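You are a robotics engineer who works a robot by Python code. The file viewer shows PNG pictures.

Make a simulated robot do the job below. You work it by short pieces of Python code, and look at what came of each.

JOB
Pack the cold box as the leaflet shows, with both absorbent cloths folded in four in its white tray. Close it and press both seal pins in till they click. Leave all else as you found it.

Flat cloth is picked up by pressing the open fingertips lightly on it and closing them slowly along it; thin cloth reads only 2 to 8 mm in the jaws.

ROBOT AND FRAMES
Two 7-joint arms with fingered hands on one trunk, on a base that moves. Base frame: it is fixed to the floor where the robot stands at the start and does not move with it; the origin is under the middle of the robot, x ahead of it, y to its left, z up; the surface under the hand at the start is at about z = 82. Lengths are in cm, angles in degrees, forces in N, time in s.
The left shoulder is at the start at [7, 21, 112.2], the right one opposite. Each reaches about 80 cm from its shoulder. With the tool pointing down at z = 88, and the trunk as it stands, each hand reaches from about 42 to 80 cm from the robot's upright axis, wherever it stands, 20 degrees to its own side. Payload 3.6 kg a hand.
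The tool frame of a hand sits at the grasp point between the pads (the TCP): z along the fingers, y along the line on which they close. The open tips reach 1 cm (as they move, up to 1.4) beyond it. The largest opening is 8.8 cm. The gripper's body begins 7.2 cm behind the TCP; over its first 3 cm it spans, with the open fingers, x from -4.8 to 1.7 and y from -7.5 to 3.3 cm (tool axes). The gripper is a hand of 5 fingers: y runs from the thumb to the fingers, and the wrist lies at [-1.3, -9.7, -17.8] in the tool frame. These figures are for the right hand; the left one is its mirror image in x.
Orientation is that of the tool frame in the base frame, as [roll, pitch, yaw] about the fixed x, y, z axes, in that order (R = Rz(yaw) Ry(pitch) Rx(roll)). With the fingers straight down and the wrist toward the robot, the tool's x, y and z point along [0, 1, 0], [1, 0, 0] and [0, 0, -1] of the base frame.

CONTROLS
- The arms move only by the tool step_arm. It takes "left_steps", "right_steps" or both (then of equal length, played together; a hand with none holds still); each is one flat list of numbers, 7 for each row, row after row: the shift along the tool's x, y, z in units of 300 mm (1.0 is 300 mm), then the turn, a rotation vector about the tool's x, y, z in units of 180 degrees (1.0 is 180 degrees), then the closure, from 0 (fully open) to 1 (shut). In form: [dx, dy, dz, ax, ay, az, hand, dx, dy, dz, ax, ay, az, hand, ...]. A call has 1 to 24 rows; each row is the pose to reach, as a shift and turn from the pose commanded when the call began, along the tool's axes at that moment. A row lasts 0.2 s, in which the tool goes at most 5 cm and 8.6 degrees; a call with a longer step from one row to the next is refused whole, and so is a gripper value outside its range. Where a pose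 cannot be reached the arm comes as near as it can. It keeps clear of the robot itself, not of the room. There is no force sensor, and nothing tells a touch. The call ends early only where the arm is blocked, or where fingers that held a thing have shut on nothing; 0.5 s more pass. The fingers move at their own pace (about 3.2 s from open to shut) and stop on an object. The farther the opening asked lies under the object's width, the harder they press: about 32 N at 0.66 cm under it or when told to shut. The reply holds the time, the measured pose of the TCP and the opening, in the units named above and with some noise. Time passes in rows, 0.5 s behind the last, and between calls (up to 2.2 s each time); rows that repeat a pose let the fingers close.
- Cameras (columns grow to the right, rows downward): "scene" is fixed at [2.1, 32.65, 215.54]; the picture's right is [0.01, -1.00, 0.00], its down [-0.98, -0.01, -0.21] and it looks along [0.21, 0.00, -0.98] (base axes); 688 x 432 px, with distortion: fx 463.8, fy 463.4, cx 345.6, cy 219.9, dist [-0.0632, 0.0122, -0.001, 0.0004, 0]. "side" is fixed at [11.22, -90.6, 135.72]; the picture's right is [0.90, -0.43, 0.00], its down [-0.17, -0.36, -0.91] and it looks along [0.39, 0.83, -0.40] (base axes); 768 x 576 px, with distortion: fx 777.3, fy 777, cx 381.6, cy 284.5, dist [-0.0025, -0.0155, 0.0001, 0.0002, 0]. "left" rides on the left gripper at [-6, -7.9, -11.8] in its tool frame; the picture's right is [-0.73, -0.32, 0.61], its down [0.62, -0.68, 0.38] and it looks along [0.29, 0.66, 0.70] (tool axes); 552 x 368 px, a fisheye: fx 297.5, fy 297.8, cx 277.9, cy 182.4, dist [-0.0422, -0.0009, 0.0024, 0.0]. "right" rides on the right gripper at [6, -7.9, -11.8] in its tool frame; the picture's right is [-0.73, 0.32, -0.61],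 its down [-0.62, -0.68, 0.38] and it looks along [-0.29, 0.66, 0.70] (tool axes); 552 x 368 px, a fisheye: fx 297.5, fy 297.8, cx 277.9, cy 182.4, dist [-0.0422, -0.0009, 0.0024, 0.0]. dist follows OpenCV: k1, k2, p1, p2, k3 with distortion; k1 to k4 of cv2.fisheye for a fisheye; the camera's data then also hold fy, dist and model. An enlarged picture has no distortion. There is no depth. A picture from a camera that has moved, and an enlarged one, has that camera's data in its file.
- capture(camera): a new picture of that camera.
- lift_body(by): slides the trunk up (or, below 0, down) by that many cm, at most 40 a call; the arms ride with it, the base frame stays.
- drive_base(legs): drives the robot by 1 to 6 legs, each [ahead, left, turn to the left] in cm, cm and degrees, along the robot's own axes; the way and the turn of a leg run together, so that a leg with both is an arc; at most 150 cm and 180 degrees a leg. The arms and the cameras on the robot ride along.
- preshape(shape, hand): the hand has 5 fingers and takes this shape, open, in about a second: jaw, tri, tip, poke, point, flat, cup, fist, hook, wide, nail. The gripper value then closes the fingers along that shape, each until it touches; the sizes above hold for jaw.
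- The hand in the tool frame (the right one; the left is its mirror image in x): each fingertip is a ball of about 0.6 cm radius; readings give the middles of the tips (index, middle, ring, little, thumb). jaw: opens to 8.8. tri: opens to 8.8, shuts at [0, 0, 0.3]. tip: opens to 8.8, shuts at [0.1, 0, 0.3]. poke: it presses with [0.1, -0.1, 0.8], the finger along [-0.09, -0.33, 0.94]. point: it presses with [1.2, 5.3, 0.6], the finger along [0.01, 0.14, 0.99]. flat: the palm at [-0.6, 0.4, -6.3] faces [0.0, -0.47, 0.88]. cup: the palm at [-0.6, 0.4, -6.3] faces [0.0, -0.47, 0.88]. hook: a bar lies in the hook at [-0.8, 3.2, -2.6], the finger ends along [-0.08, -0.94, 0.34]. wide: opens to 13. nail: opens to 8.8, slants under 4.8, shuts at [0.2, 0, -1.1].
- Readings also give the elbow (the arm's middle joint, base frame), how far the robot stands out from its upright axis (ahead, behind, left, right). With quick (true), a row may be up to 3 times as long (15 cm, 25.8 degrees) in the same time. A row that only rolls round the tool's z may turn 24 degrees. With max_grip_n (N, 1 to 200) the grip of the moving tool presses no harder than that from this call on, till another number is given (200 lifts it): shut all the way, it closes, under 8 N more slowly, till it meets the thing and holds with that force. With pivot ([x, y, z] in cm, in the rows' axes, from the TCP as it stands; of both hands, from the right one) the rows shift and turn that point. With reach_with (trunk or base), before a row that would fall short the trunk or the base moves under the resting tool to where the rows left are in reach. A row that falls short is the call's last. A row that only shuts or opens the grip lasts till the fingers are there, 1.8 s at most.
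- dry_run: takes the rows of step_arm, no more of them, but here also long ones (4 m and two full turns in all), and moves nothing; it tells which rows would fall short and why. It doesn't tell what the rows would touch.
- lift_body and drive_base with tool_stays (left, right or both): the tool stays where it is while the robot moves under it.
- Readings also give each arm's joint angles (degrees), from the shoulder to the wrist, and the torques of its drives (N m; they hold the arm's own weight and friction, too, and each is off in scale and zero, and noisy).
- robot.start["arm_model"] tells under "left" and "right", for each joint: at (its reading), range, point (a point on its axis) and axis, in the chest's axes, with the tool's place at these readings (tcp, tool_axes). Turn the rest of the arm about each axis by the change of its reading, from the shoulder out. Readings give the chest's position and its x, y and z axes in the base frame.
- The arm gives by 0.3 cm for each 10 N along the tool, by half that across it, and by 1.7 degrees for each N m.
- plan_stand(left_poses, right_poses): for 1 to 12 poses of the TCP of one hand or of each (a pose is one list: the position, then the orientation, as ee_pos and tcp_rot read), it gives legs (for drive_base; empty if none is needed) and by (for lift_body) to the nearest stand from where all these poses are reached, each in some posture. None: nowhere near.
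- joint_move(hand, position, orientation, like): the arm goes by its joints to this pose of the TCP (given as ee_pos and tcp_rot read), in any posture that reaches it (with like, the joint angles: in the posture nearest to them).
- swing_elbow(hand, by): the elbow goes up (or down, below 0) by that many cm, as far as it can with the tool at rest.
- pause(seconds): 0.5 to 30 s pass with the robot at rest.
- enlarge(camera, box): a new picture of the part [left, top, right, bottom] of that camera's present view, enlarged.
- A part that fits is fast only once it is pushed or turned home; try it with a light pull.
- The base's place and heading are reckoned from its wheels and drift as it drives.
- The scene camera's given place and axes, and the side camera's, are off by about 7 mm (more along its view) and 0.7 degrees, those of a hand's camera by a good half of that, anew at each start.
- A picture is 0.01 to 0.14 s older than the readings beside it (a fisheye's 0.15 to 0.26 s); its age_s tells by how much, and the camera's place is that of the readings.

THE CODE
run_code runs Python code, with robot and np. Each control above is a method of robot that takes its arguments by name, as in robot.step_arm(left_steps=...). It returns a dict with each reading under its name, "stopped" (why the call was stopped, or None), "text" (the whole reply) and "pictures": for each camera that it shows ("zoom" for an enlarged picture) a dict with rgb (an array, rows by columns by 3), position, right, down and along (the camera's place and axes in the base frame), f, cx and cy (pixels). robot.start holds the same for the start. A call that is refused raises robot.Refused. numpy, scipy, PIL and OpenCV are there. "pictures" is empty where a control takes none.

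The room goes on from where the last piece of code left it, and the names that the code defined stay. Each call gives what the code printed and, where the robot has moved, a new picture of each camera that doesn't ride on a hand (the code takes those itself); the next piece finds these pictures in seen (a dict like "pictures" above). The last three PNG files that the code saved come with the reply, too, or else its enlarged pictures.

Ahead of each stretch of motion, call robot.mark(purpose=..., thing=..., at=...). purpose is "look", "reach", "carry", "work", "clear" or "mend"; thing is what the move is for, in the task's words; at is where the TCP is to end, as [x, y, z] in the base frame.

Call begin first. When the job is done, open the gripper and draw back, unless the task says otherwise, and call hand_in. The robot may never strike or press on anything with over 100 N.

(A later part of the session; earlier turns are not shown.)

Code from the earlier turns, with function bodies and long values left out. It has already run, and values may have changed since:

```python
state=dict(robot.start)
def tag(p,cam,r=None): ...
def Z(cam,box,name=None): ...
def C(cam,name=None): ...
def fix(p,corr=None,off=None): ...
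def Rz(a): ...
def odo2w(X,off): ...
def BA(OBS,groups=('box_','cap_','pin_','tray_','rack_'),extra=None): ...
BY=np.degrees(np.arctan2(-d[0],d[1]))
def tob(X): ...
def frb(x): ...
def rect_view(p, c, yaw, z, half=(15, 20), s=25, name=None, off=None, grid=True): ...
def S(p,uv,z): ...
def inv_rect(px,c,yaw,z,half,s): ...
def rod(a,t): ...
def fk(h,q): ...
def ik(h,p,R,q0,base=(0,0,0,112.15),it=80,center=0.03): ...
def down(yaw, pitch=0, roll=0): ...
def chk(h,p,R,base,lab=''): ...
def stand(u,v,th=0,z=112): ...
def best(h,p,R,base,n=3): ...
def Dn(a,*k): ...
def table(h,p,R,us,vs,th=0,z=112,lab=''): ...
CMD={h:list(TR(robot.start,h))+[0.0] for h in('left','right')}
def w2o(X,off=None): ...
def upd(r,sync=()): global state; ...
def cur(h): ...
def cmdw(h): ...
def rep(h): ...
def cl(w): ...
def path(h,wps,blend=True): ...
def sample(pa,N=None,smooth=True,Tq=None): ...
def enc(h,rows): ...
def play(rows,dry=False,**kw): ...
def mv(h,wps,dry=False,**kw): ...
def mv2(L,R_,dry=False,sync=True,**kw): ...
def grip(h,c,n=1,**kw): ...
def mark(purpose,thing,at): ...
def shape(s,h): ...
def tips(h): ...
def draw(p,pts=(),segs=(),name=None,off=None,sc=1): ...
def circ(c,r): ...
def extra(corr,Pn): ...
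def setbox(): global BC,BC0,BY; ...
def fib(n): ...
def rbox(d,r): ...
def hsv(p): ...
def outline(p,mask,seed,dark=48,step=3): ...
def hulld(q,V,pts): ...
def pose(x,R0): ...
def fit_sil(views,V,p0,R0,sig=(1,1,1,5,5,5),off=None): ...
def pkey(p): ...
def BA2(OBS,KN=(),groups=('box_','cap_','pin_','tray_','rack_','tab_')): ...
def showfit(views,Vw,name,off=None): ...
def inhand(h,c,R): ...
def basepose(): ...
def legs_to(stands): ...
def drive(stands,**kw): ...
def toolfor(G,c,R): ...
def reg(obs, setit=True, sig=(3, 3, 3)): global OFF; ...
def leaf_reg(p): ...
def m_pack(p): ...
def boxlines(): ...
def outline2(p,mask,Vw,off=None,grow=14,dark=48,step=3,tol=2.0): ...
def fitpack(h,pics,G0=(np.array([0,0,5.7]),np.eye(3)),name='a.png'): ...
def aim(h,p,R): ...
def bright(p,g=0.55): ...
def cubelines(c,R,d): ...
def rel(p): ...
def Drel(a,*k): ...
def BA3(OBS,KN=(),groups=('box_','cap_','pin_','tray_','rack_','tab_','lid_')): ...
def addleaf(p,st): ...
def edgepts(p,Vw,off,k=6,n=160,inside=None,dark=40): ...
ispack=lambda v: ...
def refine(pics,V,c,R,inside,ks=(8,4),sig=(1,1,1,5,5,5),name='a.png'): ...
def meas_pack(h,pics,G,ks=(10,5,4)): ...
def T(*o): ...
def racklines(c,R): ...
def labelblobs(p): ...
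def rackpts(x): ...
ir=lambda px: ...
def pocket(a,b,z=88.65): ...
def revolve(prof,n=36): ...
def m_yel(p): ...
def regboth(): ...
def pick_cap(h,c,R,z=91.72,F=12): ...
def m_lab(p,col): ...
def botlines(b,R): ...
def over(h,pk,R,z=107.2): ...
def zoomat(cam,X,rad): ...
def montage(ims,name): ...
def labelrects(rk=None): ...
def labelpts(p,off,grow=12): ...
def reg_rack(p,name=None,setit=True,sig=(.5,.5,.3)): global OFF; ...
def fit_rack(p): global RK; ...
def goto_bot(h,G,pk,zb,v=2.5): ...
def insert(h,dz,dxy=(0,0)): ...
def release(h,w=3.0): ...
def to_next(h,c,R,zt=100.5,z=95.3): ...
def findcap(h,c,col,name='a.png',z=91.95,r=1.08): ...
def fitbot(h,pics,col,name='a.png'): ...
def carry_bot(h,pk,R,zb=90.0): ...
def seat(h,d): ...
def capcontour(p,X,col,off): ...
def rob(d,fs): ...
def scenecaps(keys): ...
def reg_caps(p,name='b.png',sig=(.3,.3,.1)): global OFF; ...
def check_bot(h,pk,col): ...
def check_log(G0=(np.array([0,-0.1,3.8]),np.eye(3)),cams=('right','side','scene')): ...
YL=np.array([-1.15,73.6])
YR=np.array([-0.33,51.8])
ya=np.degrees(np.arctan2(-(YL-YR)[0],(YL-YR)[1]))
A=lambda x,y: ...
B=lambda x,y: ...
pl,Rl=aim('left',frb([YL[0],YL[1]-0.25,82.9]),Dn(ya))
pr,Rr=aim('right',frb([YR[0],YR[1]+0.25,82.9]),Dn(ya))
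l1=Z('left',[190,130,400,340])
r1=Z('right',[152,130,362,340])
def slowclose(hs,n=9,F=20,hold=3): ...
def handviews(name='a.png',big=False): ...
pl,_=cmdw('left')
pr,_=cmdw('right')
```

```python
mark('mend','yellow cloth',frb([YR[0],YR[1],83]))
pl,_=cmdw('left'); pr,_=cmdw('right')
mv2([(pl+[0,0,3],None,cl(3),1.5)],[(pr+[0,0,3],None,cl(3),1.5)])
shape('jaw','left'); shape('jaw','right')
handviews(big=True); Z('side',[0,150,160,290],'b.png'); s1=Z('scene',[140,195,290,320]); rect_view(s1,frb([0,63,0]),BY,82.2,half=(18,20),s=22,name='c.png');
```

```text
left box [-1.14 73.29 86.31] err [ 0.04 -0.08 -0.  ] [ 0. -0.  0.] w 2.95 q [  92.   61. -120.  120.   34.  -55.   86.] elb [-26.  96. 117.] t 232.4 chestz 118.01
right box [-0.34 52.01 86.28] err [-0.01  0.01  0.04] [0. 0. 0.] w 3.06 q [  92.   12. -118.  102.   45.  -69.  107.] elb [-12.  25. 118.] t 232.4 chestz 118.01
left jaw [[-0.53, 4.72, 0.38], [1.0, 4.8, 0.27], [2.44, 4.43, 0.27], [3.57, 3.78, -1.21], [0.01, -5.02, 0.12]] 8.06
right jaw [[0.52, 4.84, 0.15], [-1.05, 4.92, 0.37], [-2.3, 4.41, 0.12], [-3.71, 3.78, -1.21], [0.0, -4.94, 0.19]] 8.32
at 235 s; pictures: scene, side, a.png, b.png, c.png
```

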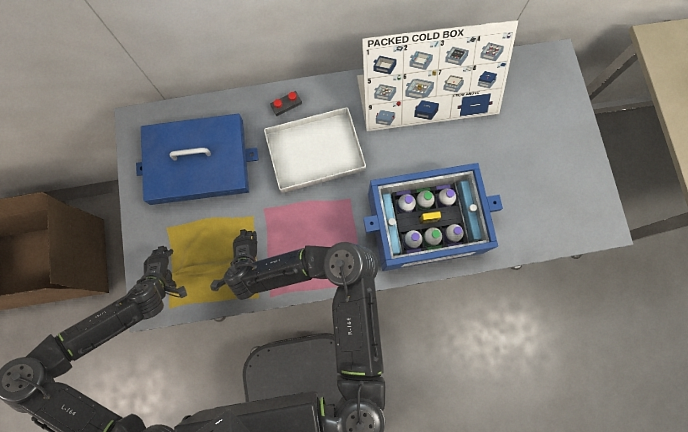

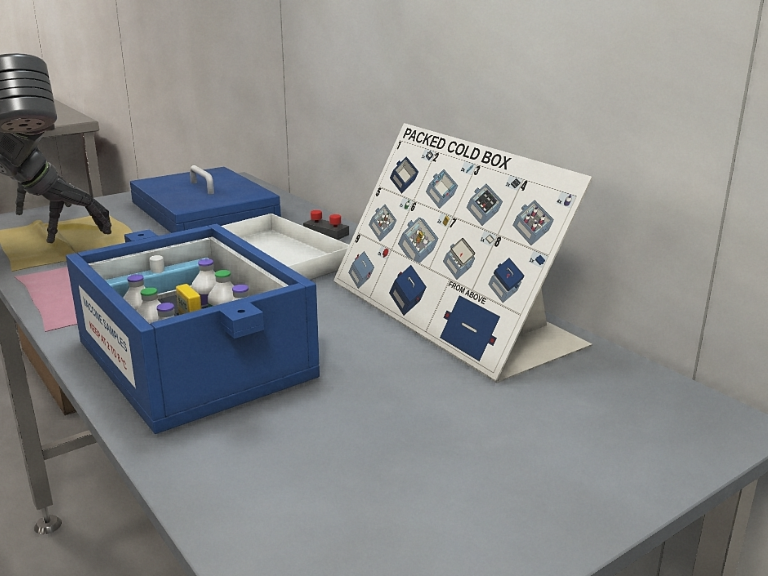

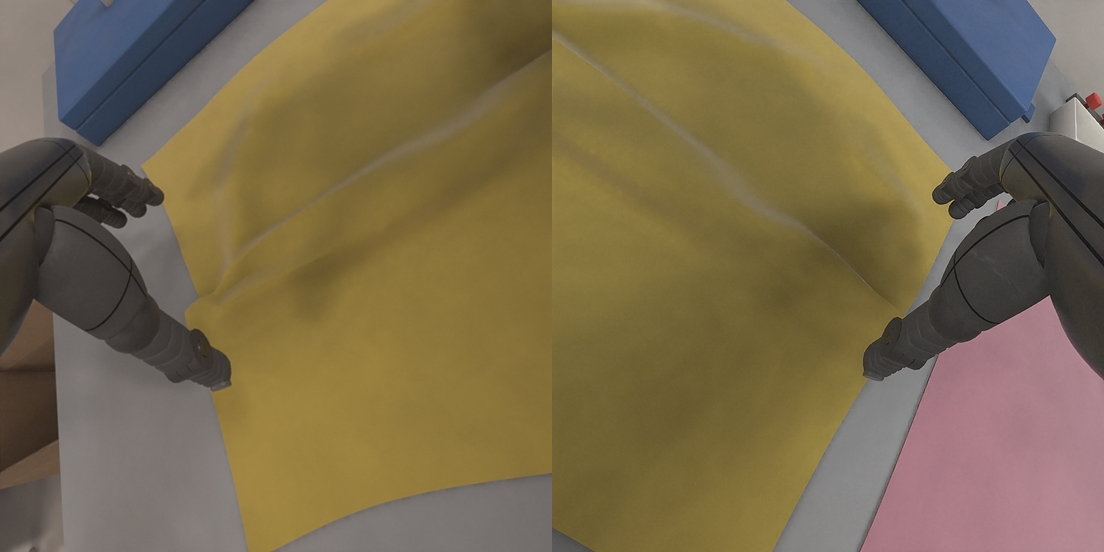

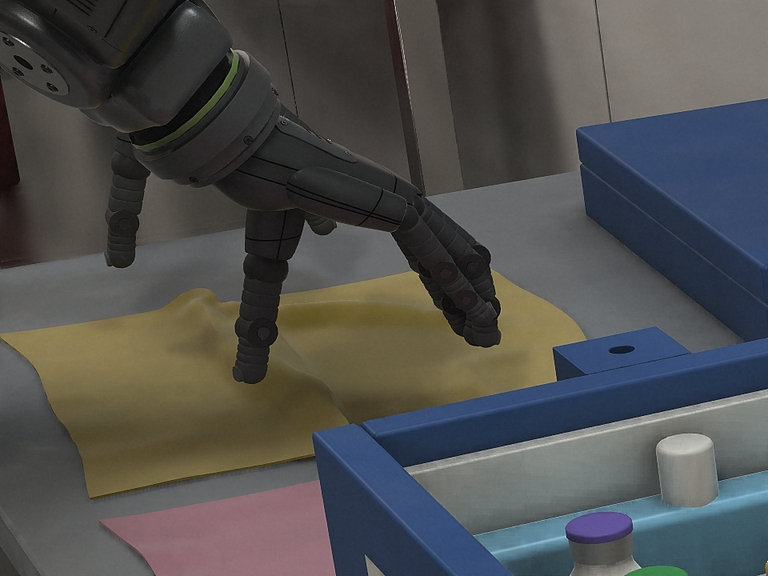

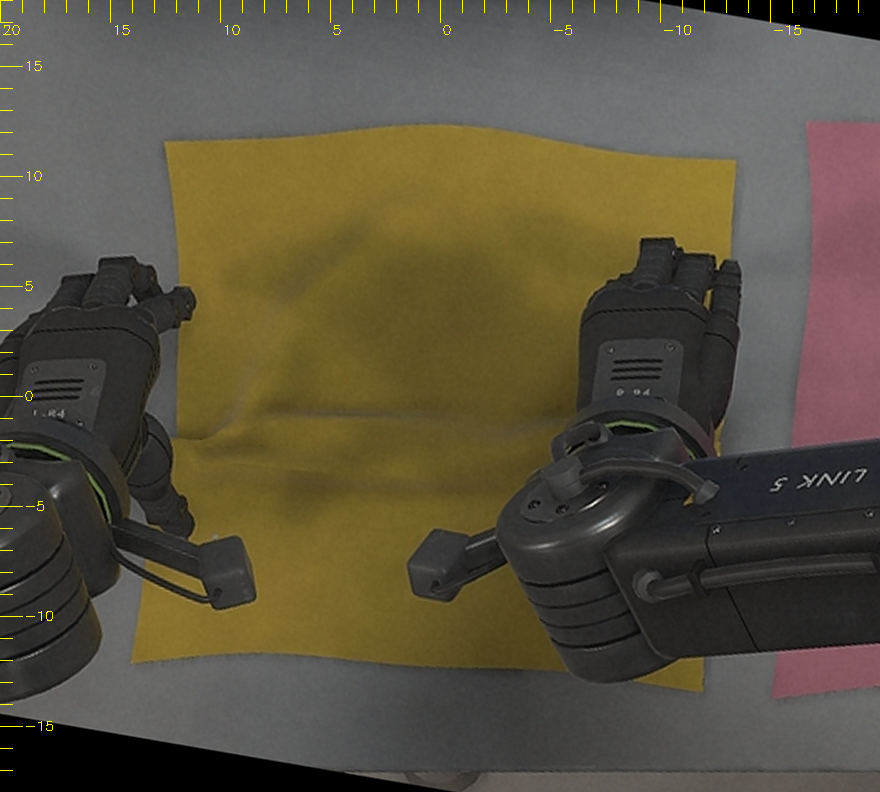

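```python
mark('reach','yellow cloth',frb([-2.1,52.9,82.85]))
pl,Rl=aim('left',frb([-1.7,72.0,82.85]),Dn(-1)); pr,Rr=aim('right',frb([-2.1,53.1,82.85]),Dn(-1))
mv2([(pl+[0,0,1.0],Rl,cl(7.4),0.8),(pl,Rl,None,0.4)],[(pr+[0,0,1.0],Rr,cl(7.4),0.8),(pr,Rr,None,0.4)])
for h in('left','right'): print(state[h+'_fingertips'])
def closeto(hs,c1,n,F=10,hold=0):
    rows={h:[(CMD[h][0],CMD[h][1],CMD[h][2]+(c1-CMD[h][2])*min(1,(k+1)/n)) for k in range(n+hold)] for h in hs}
    r=play(rows,max_grip_n=F)
    for h in hs: print(h,np.array(state[h+'_fingertips'])[[0,1,2,4]].tolist())
    return r
closeto(['left','right'],cl(1.8),12)
handviews(); Z('side',[0,170,160,290],'b.png'); Z('scene',[140,195,290,320],'c.png');
```

```text
left box [-1.76 71.98 83.04] err [-0.01 -0.11  0.19] [-0.08 -0.12  0.03] w 7.56 q [  86.   58. -120.  117.   28.  -52.   88.] elb [-25.  95. 116.] t 237.4 chestz 118.04
right box [-2.13 53.1  82.98] err [-0.05  0.    0.17] [ 0.15 -0.28 -0.07] w 7.34 q [  87.    8. -119.  101.   42.  -72.  113.] elb [-12.  27. 115.] t 237.4 chestz 118.04
[[-0.49, 4.3, 0.31], [0.97, 4.36, 0.31], [2.23, 4.42, 0.0], [3.61, 4.21, -1.31], [0.03, -4.41, 0.31]]
[[0.55, 4.24, 0.24], [-0.85, 4.28, 0.31], [-2.26, 4.35, -0.01], [-3.59, 4.21, -1.29], [0.01, -4.36, 0.34]]
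left box [-1.73 71.97 82.98] err [ 0.02 -0.12  0.13] [-0.12  0.08  0.03] w 1.4 q [  87.   58. -120.  117.   28.  -52.   88.] elb [-25.  95. 116.] t 245.9 chestz 118.02
right box [-2.09 53.11 82.9 ] err [-0.01  0.02  0.09] [ 0.03 -0.2  -0.07] w 1.66 q [  87.    8. -119.  100.   42.  -72.  113.] elb [-12.  27. 115.] t 245.9 chestz 118.02
left [[-0.51, 1.0, 0.25], [0.82, 1.25, 0.16], [2.34, 0.84, 0.13], [-0.04, -0.54, 0.01]]
right [[0.57, 1.14, 0.21], [-0.89, 1.39, 0.18], [-2.31, 1.16, 0.02], [0.15, -0.52, -0.02]]
at 247 s; pictures: scene, side, a.png, b.png, c.png
```

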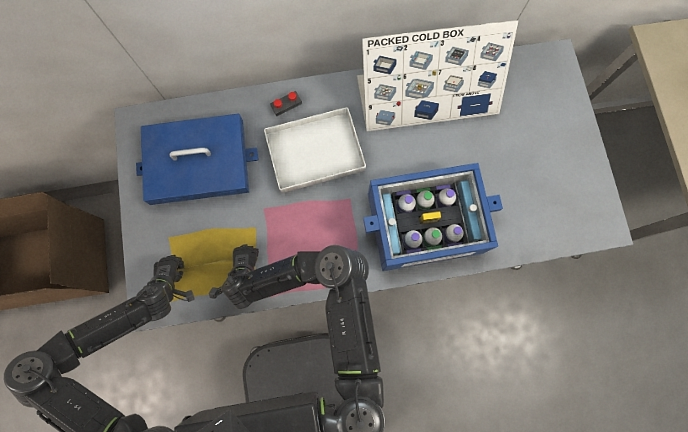

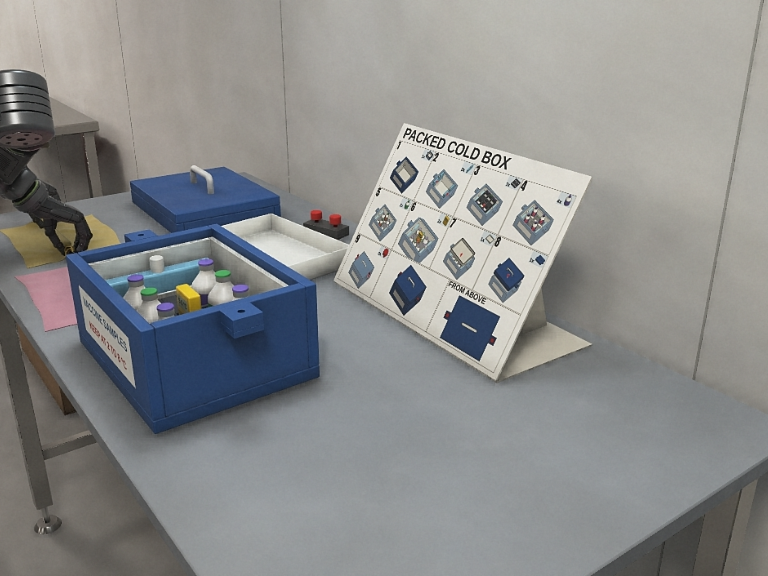

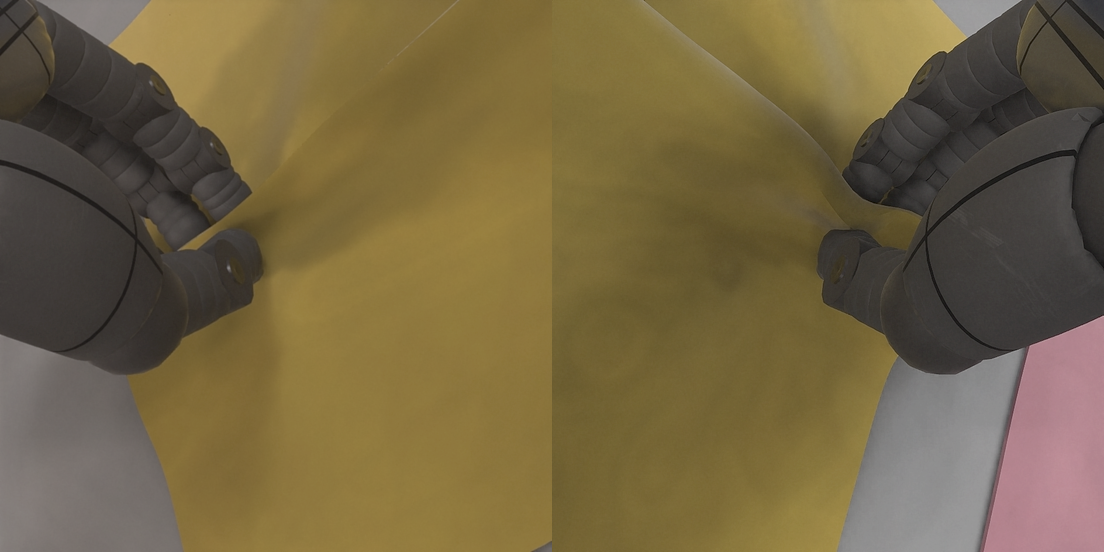

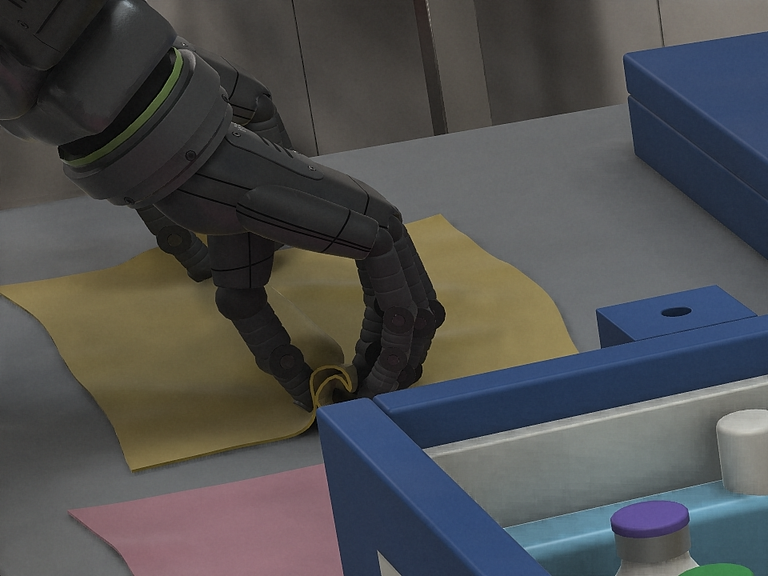

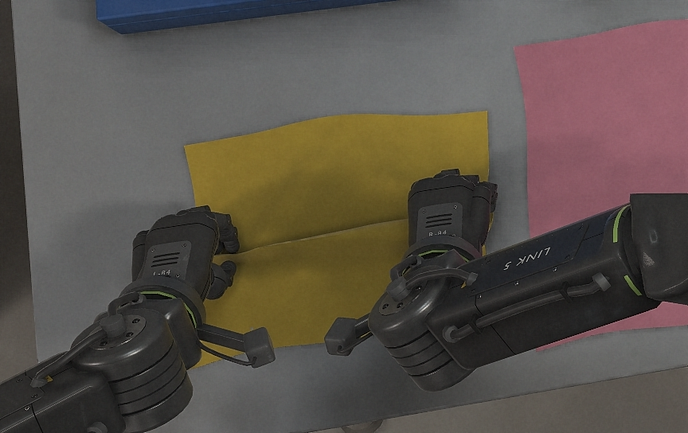

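```python
r=grip(['left','right'],cl(0.3),max_grip_n=8)
for h in('left','right'): print(h,np.array(state[h+'_fingertips'])[[0,1,2,4]].tolist())
mark('work','yellow cloth',frb([11,53,84]))
pl,_=cmdw('left'); pr,_=cmdw('right')
mv2([(pl+[0,0,5],None,None,1.2)],[(pr+[0,0,5],None,None,1.2)])
for h in('left','right'): print(h,np.array(state[h+'_fingertips'])[[0,1,2,4]].tolist())
handviews(); Z('side',[0,150,160,290],'b.png'); Z('scene',[140,195,290,320],'c.png');
```

```text
left box [-1.75 71.98 82.97] err [-0.   -0.11  0.12] [-0.12  0.08  0.03] w 0.94 q [  87.   58. -120.  117.   28.  -52.   88.] elb [-25.  95. 116.] t 247.5 chestz 118.02
right box [-2.11 53.1  82.93] err [-0.03  0.01  0.12] [ 0.13 -0.18 -0.07] w 1.26 q [  87.    8. -119.  100.   42.  -72.  113.] elb [-12.  27. 115.] t 247.5 chestz 118.02
left [[-0.46, 0.81, 0.32], [0.84, 0.9, 0.19], [2.3, 0.63, 0.1], [-0.14, -0.24, -0.05]]
right [[0.51, 0.96, 0.23], [-0.88, 1.22, 0.19], [-2.32, 0.72, 0.0], [0.1, -0.6, 0.16]]
left box [-1.7  71.96 87.9 ] err [ 0.05 -0.12  0.05] [-0.12  0.08  0.03] w 0.79 q [  94.   61. -120.  122.   36.  -55.   83.] elb [-26.  96. 118.] t 249.2 chestz 118.12
right box [-2.11 53.11 87.79] err [-0.03  0.02 -0.02] [ 0.02 -0.1  -0.07] w 1.12 q [  93.   10. -116.  105.   47.  -74.  111.] elb [-12.  26. 118.] t 249.2 chestz 118.12
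left [[-0.56, 0.79, 0.37], [0.85, 0.86, 0.23], [2.33, 0.45, 0.11], [-0.14, -0.24, -0.05]]
right [[0.56, 0.9, 0.31], [-0.9, 1.12, 0.28], [-2.32, 0.72, 0.0], [0.2, -0.52, 0.01]]
at 249 s; pictures: scene, side, a.png, b.png, c.png
```

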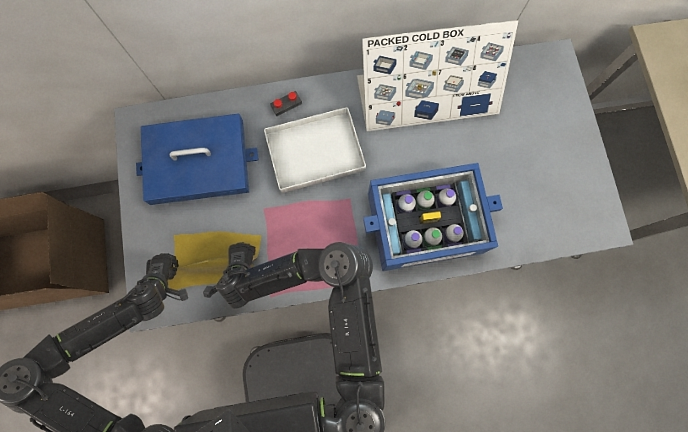

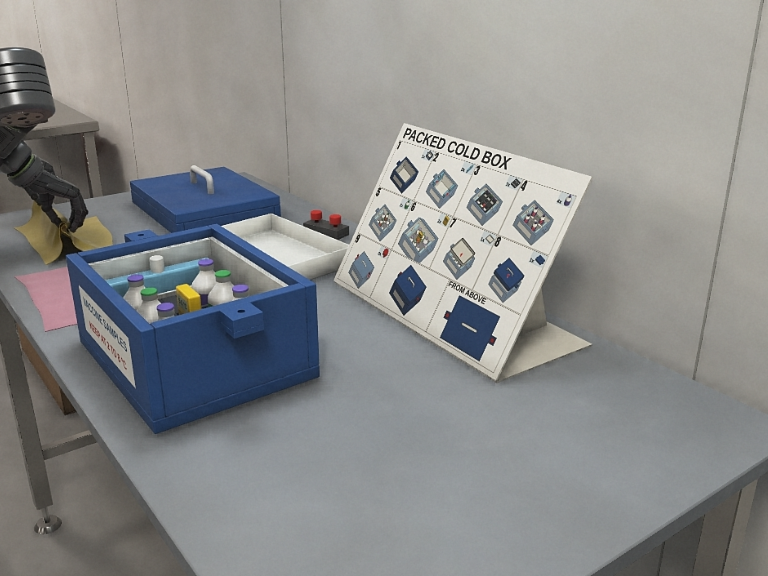

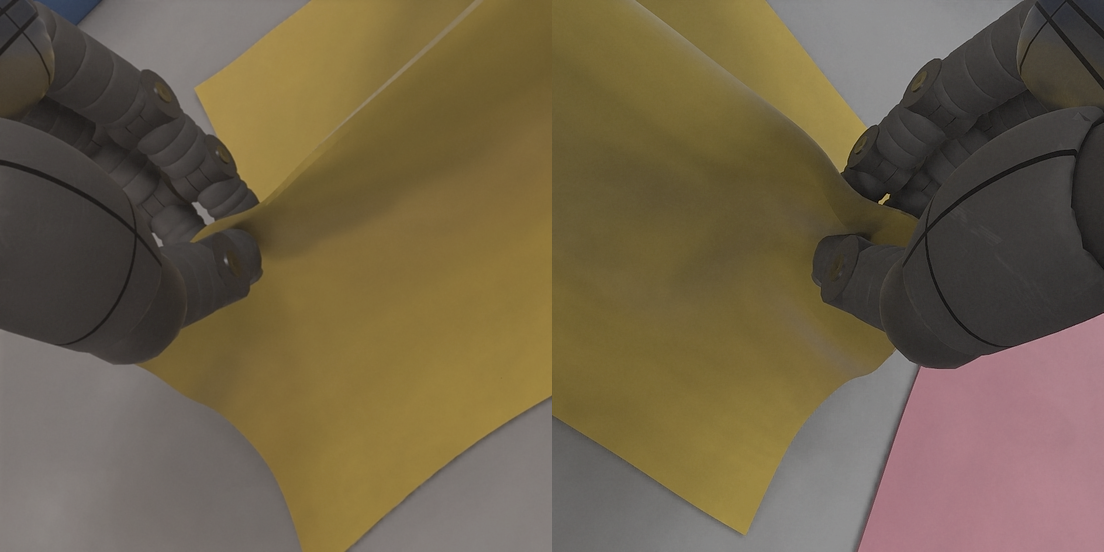

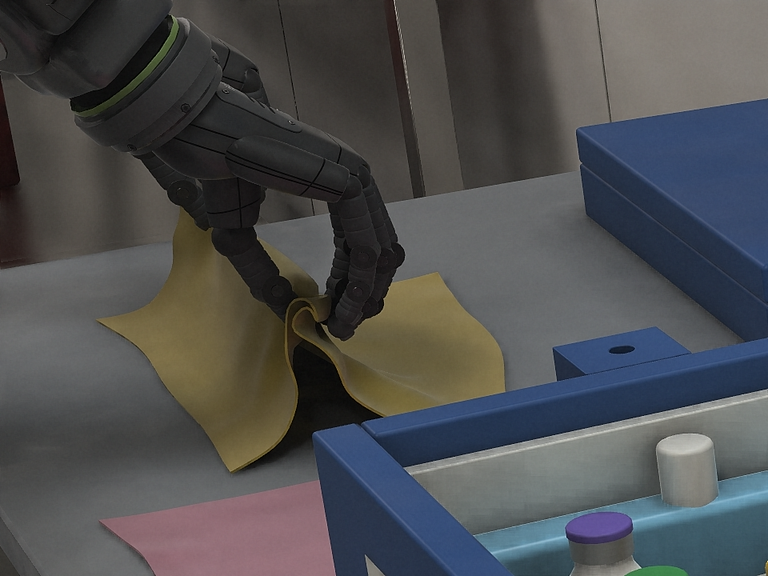

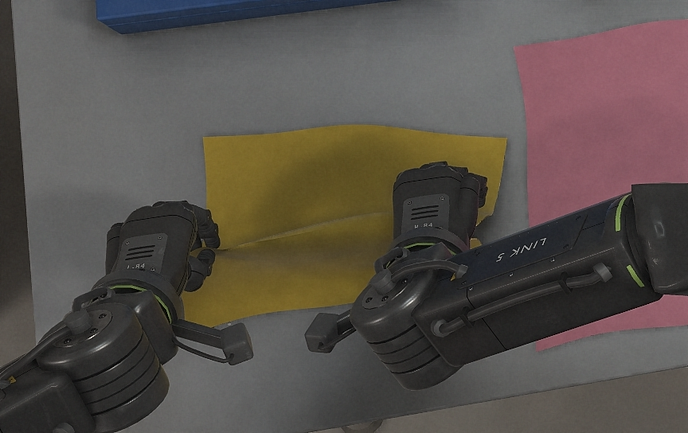

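```python
pl,_=cmdw('left'); pr,_=cmdw('right')
mv2([(pl+Rz(BY)@[-0.5,0.15,7.5],None,None,1.8)],[(pr+Rz(BY)@[-0.3,-0.15,7.5],None,None,1.8)])
for h in('left','right'): print(h,np.array(state[h+'_fingertips'])[[0,1,2,4]].tolist())
handviews(big=True); d1=Z('side',[0,120,190,290],'b.png'); s1=Z('scene',[140,195,290,320],'c.png');
```

```text
left box [-2.24 72.08 95.38] err [ 0.02 -0.16  0.03] [-0.12  0.08  0.03] w 0.79 q [ 106.   65. -118.  128.   50.  -61.   75.] elb [-28.  97. 121.] t 250.9 chestz 117.94
right box [-2.39 52.94 95.33] err [-0.01  0.    0.02] [ 0.12 -0.08 -0.07] w 1.12 q [ 107.   10. -116.  110.   60.  -72.  111.] elb [-13.  26. 126.] t 250.9 chestz 117.94
left [[-0.56, 0.79, 0.37], [0.85, 0.86, 0.23], [2.33, 0.45, 0.11], [-0.14, -0.24, -0.05]]
right [[0.56, 0.9, 0.31], [-0.9, 1.12, 0.28], [-2.32, 0.72, 0.0], [0.2, -0.52, 0.01]]
at 252 s; pictures: scene, side, a.png, b.png, c.png
```

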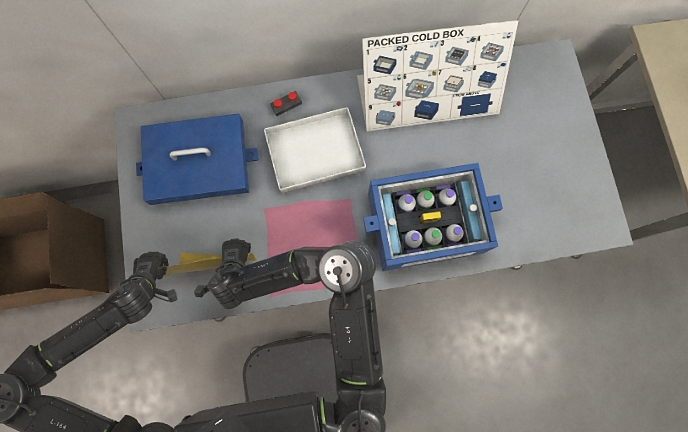

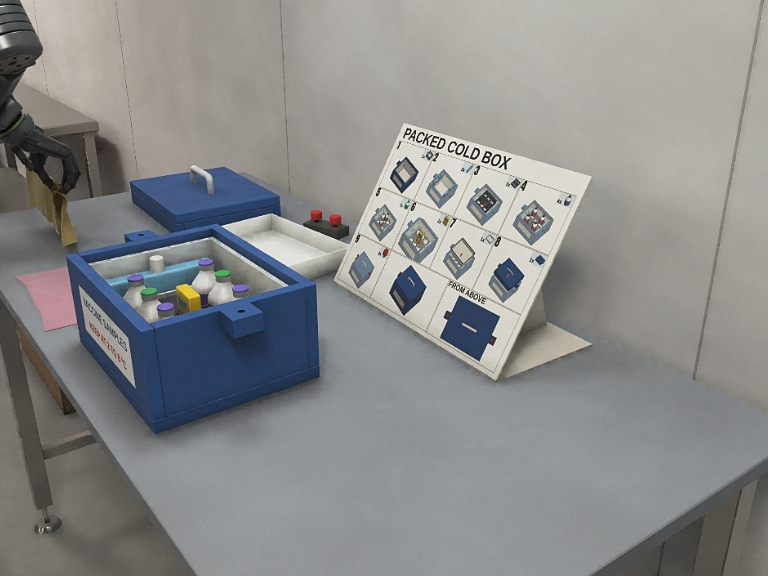

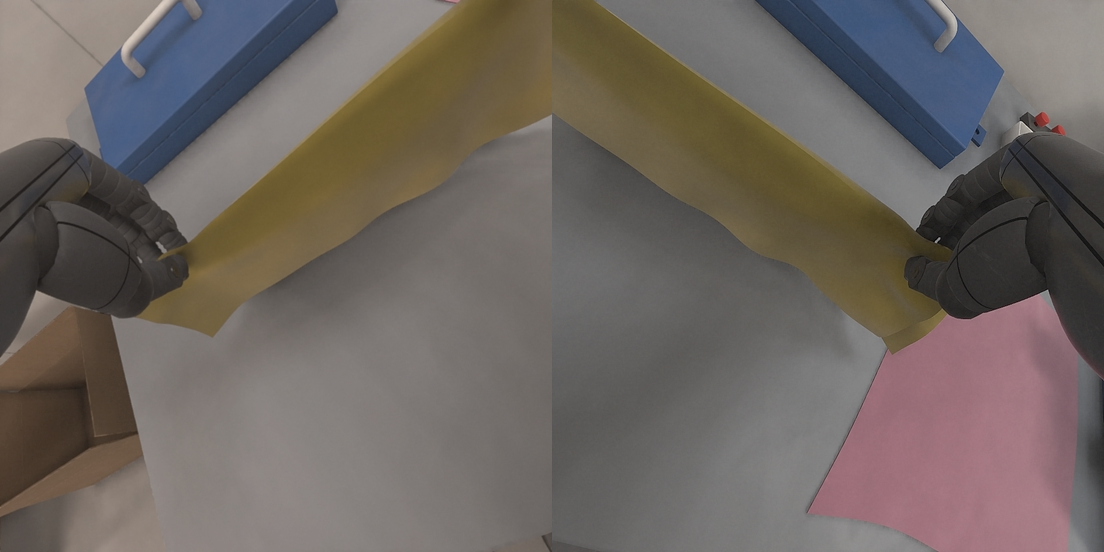

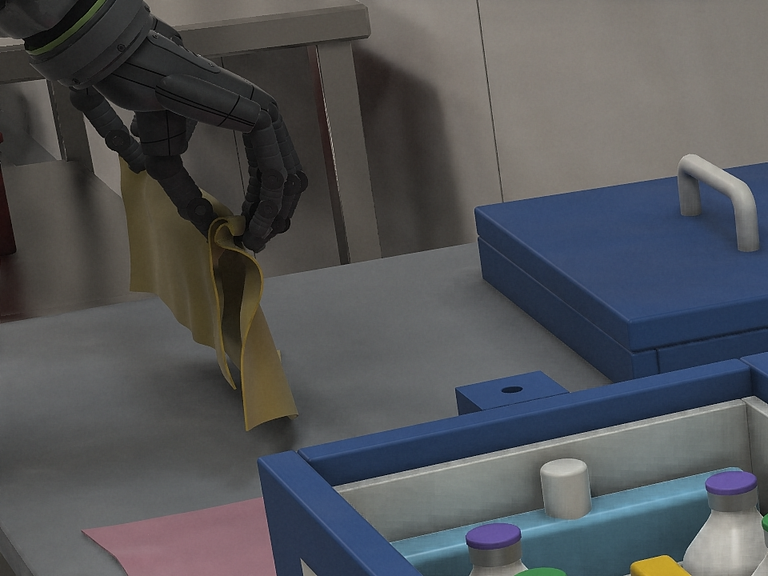

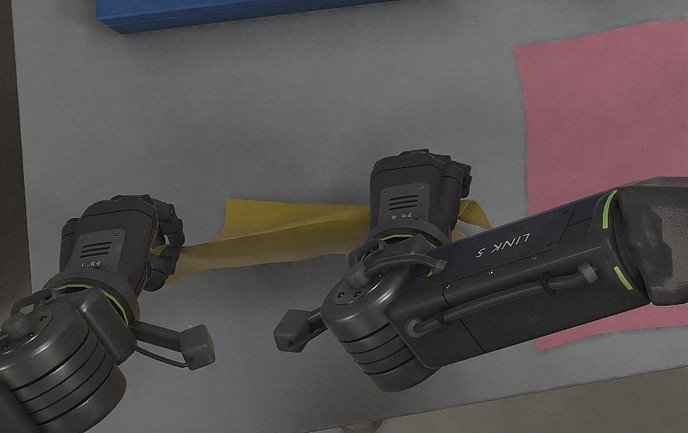

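```python
for o in(((d1,(246,432)),(s1,(492,228))),):
    X,e=T(*o); print(tob(X),e)
def laypath(v,u0,hd,pit=-12,z0=95.35):
    return [(frb([u0+3,v,z0-2.2]),Dn(hd),None,1.5),(frb([u0+7.5,v,z0-5.8]),Dn(hd,pit*.4),None,1.5),(frb([u0+11.3,v,86.2]),Dn(hd,pit*.8),None,1.5),(frb([u0+13.8,v,83.7]),Dn(hd,pit),None,1.2)]
wl=laypath(72.25,-2.3,-0.5); wr=laypath(52.95,-2.3,-0.5)
r=mv2(wl,wr,dry=True)
if 'every row' in r['text']: mv2(wl,wr)
handviews(big=True); d1=Z('side',[0,150,190,290],'b.png'); s1=Z('scene',[140,185,290,310],'c.png');
```

```text
[-3.77 49.83 84.99] [0.47 0.47]
14 rows; every row is in reach
left fingertips at the last pose, as now bent (base frame): [[28.5, 82.0, 83.3], [28.2, 83.5, 83.4], [27.7, 84.8, 83.5], [27.9, 86.2, 84.6], [27.4, 82.3, 83.8]]
right fingertips at the last pose, as now bent (base frame): [[31.9, 64.2, 83.3], [32.3, 62.9, 83.2], [32.3, 61.5, 83.6], [32.8, 60.2, 84.5], [30.7, 63.6, 83.8]]
left box [11.53 72.08 83.73] err [ 0.06 -0.16  0.03] [ 0.1   0.02 -0.17] w 0.79 q [  89.   37. -117.   75.   76.  -44.   49.] elb [-17.  87. 116.] t 255.3 chestz 118.05
right box [11.51 52.95 83.66] err [ 0.01 -0.   -0.04] [-0.02  0.1   0.03] w 0.97 q [  84.   -0. -112.   54.   74.  -56.   67.] elb [-12.  32. 114.] t 255.3 chestz 118.05
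at 255 s; pictures: scene, side, a.png, b.png, c.png
```

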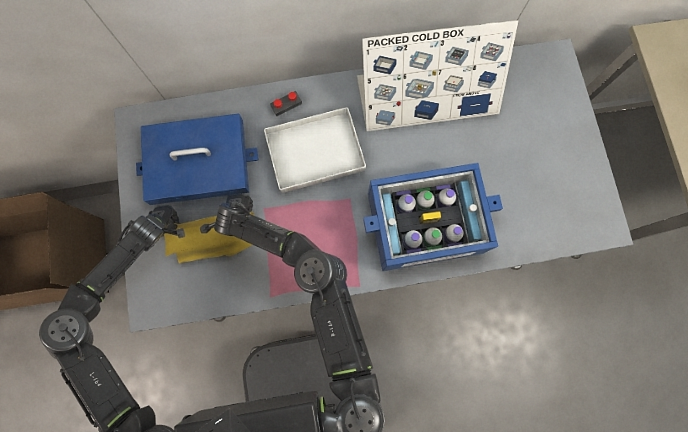

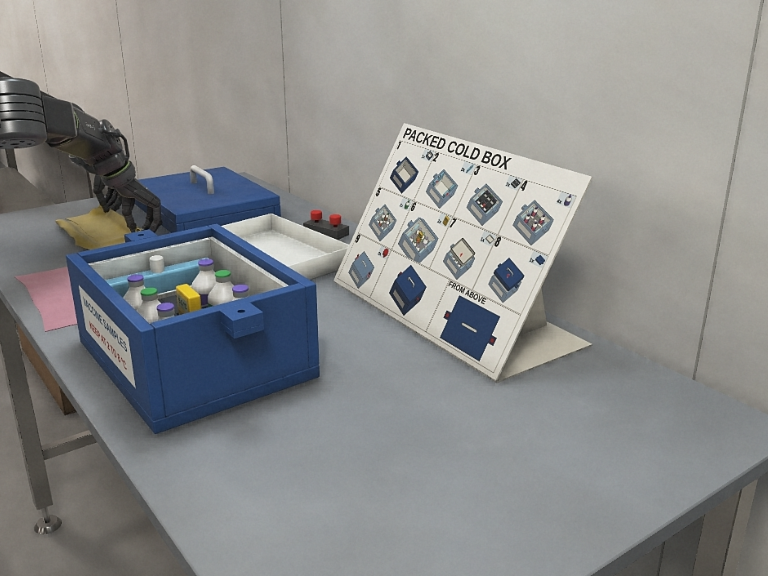

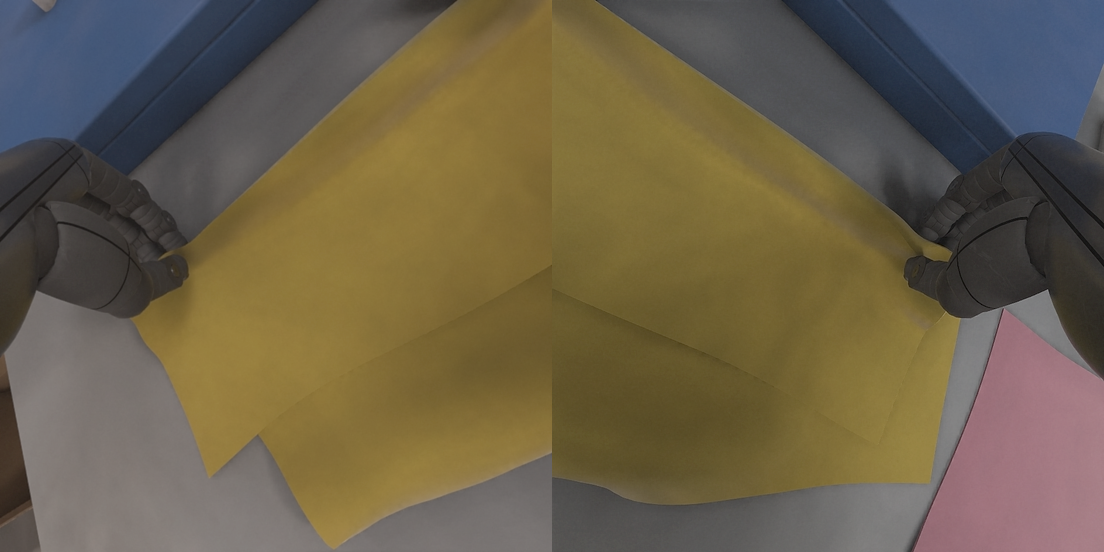

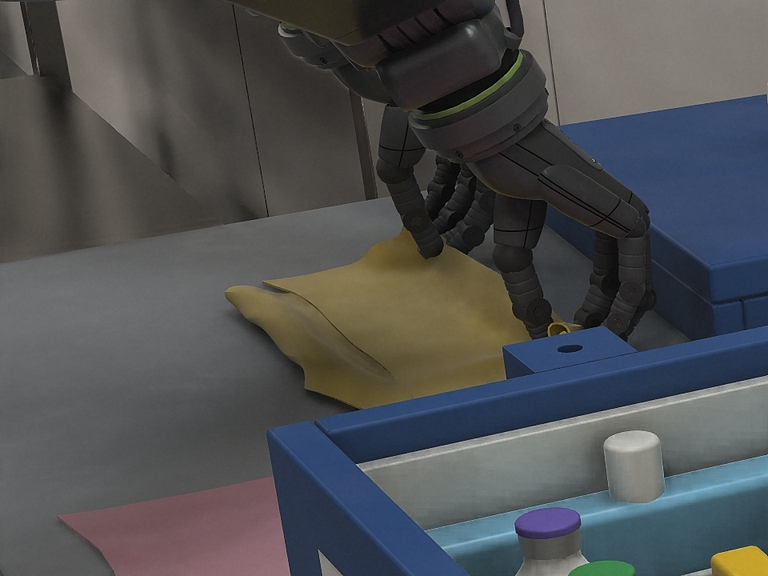

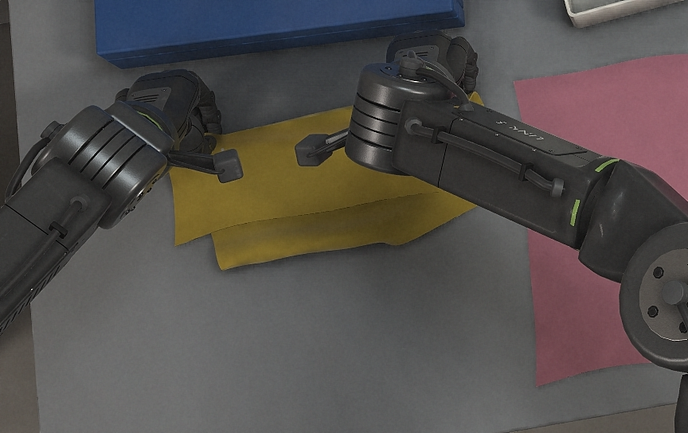

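```python
mark('mend','yellow cloth',frb([11,53,84]))
def lp(v): return [(frb([9,v,90]),Dn(-0.5,-6),None,2.5),(frb([2,v,98]),Dn(-0.5),None,2.5),(frb([-5,v,99.5]),Dn(-0.5),None,2)]
mv2(lp(72.3),lp(52.9))
handviews(big=True); d1=Z('side',[0,100,190,290],'b.png'); s1=Z('scene',[130,205,280,330],'c.png'); l1=Z('left',[150,60,500,368]); r1=Z('right',[52,60,402,368])
```

```text
left box [-4.96 72.16 99.52] err [ 0.07 -0.13  0.02] [ 0.04 -0.2   0.03] w 0.79 q [ 114.   69. -118.  135.   56.  -66.   74.] elb [-30.  98. 122.] t 258.4 chestz 118.1
right box [-5.   52.9  99.47] err [ 0.    0.   -0.03] [ 0.12 -0.08  0.13] w 0.97 q [ 116.   10. -116.  116.   67.  -72.  113.] elb [-14.  26. 130.] t 258.4 chestz 118.1
at 259 s; pictures: scene, side, a.png, b.png, c.png
```

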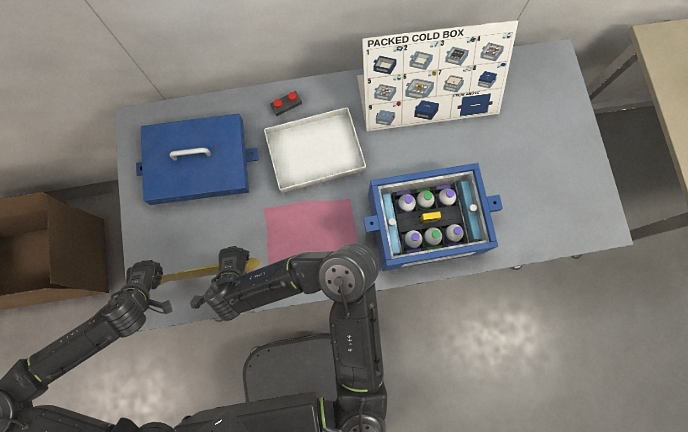

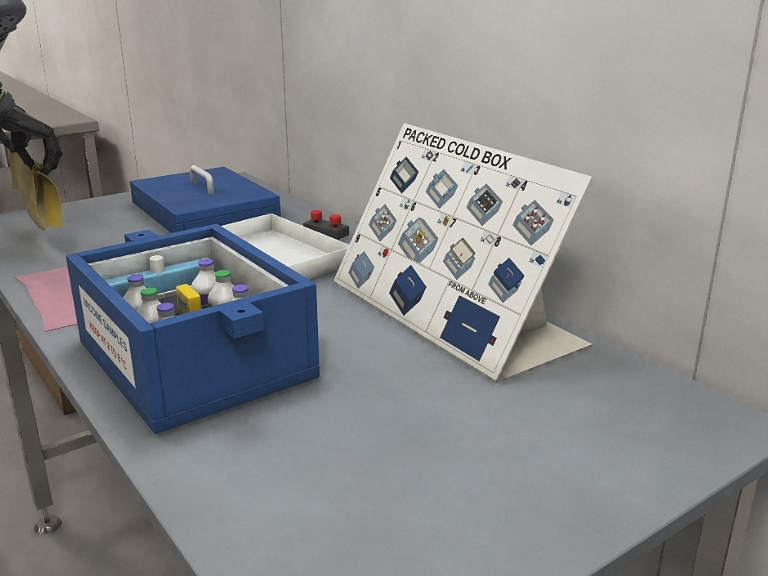

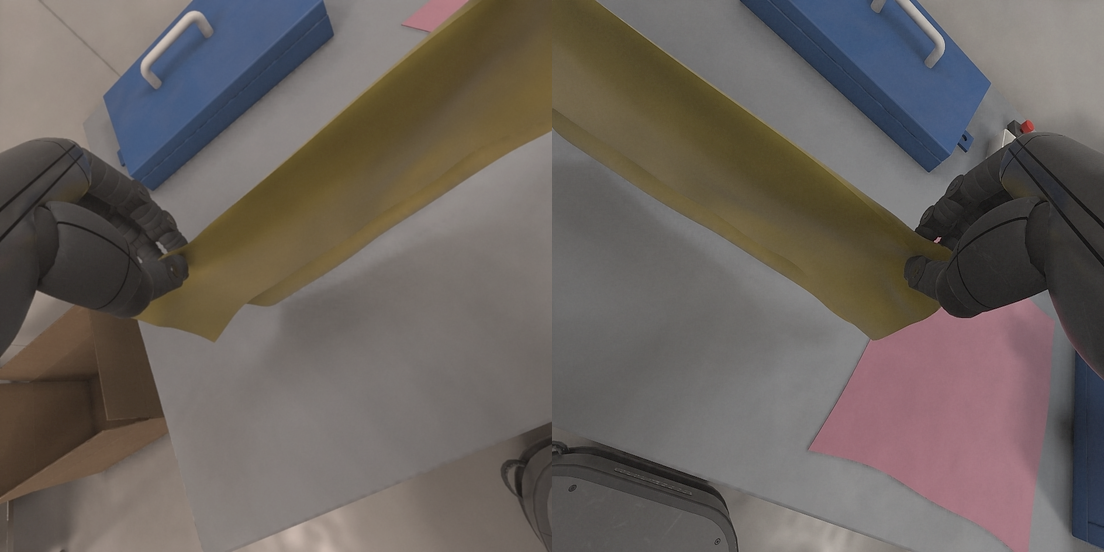

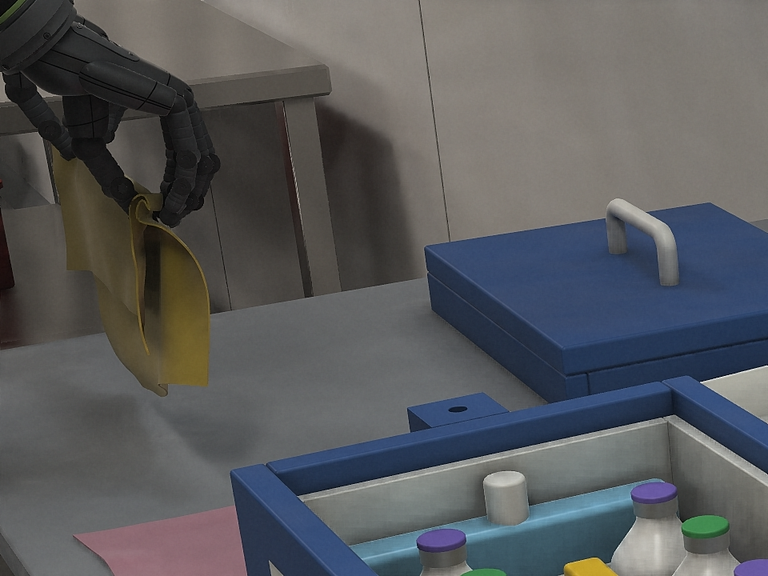

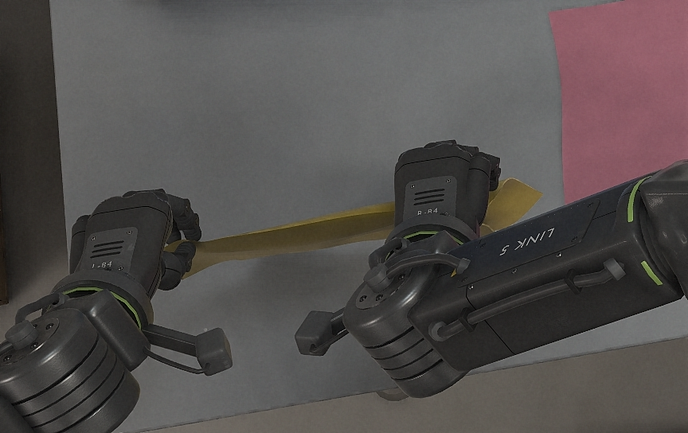

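```python
import inspect
print(rep('left')); print(rep('right'))
p=C('side','a.png'); q=C('scene','b.png')
```

```text
left box [-4.96 72.16 99.52] err [ 0.07 -0.13  0.02] [ 0.04 -0.2   0.03] w 0.79 q [ 114.   69. -118.  135.   56.  -66.   74.] elb [-30.  98. 122.] t 258.4 chestz 118.1
None
right box [-5.   52.9  99.47] err [ 0.    0.   -0.03] [ 0.12 -0.08  0.13] w 0.97 q [ 116.   10. -116.  116.   67.  -72.  113.] elb [-14.  26. 130.] t 258.4 chestz 118.1
None
at 259 s; pictures: a.png, b.png
```

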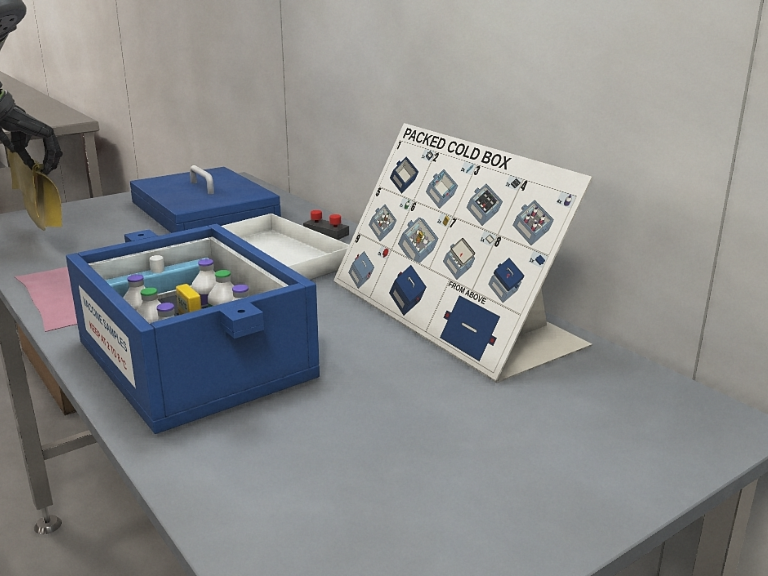

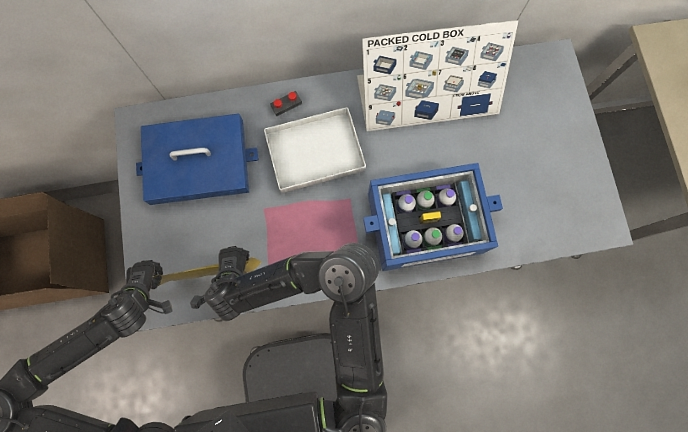

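```python
import types
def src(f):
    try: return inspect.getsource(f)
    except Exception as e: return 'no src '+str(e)
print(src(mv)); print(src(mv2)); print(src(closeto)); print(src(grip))
handviews('a.png',big=True)
z=Z('side',[0,120,130,260],'b.png')
```

```text
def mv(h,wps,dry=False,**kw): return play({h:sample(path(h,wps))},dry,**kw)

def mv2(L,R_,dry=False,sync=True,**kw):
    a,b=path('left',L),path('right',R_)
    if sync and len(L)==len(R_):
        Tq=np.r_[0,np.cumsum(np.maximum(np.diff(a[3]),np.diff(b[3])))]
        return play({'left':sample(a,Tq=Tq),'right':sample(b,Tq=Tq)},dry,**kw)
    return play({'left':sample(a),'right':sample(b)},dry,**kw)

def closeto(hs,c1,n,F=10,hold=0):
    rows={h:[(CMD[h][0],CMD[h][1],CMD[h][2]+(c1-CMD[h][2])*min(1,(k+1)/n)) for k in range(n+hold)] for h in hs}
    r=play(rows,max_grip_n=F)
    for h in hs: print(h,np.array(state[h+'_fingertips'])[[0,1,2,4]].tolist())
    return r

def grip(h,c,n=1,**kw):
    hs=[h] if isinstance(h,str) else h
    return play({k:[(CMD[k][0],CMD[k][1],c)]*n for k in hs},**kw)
at 259 s; pictures: a.png, b.png
```

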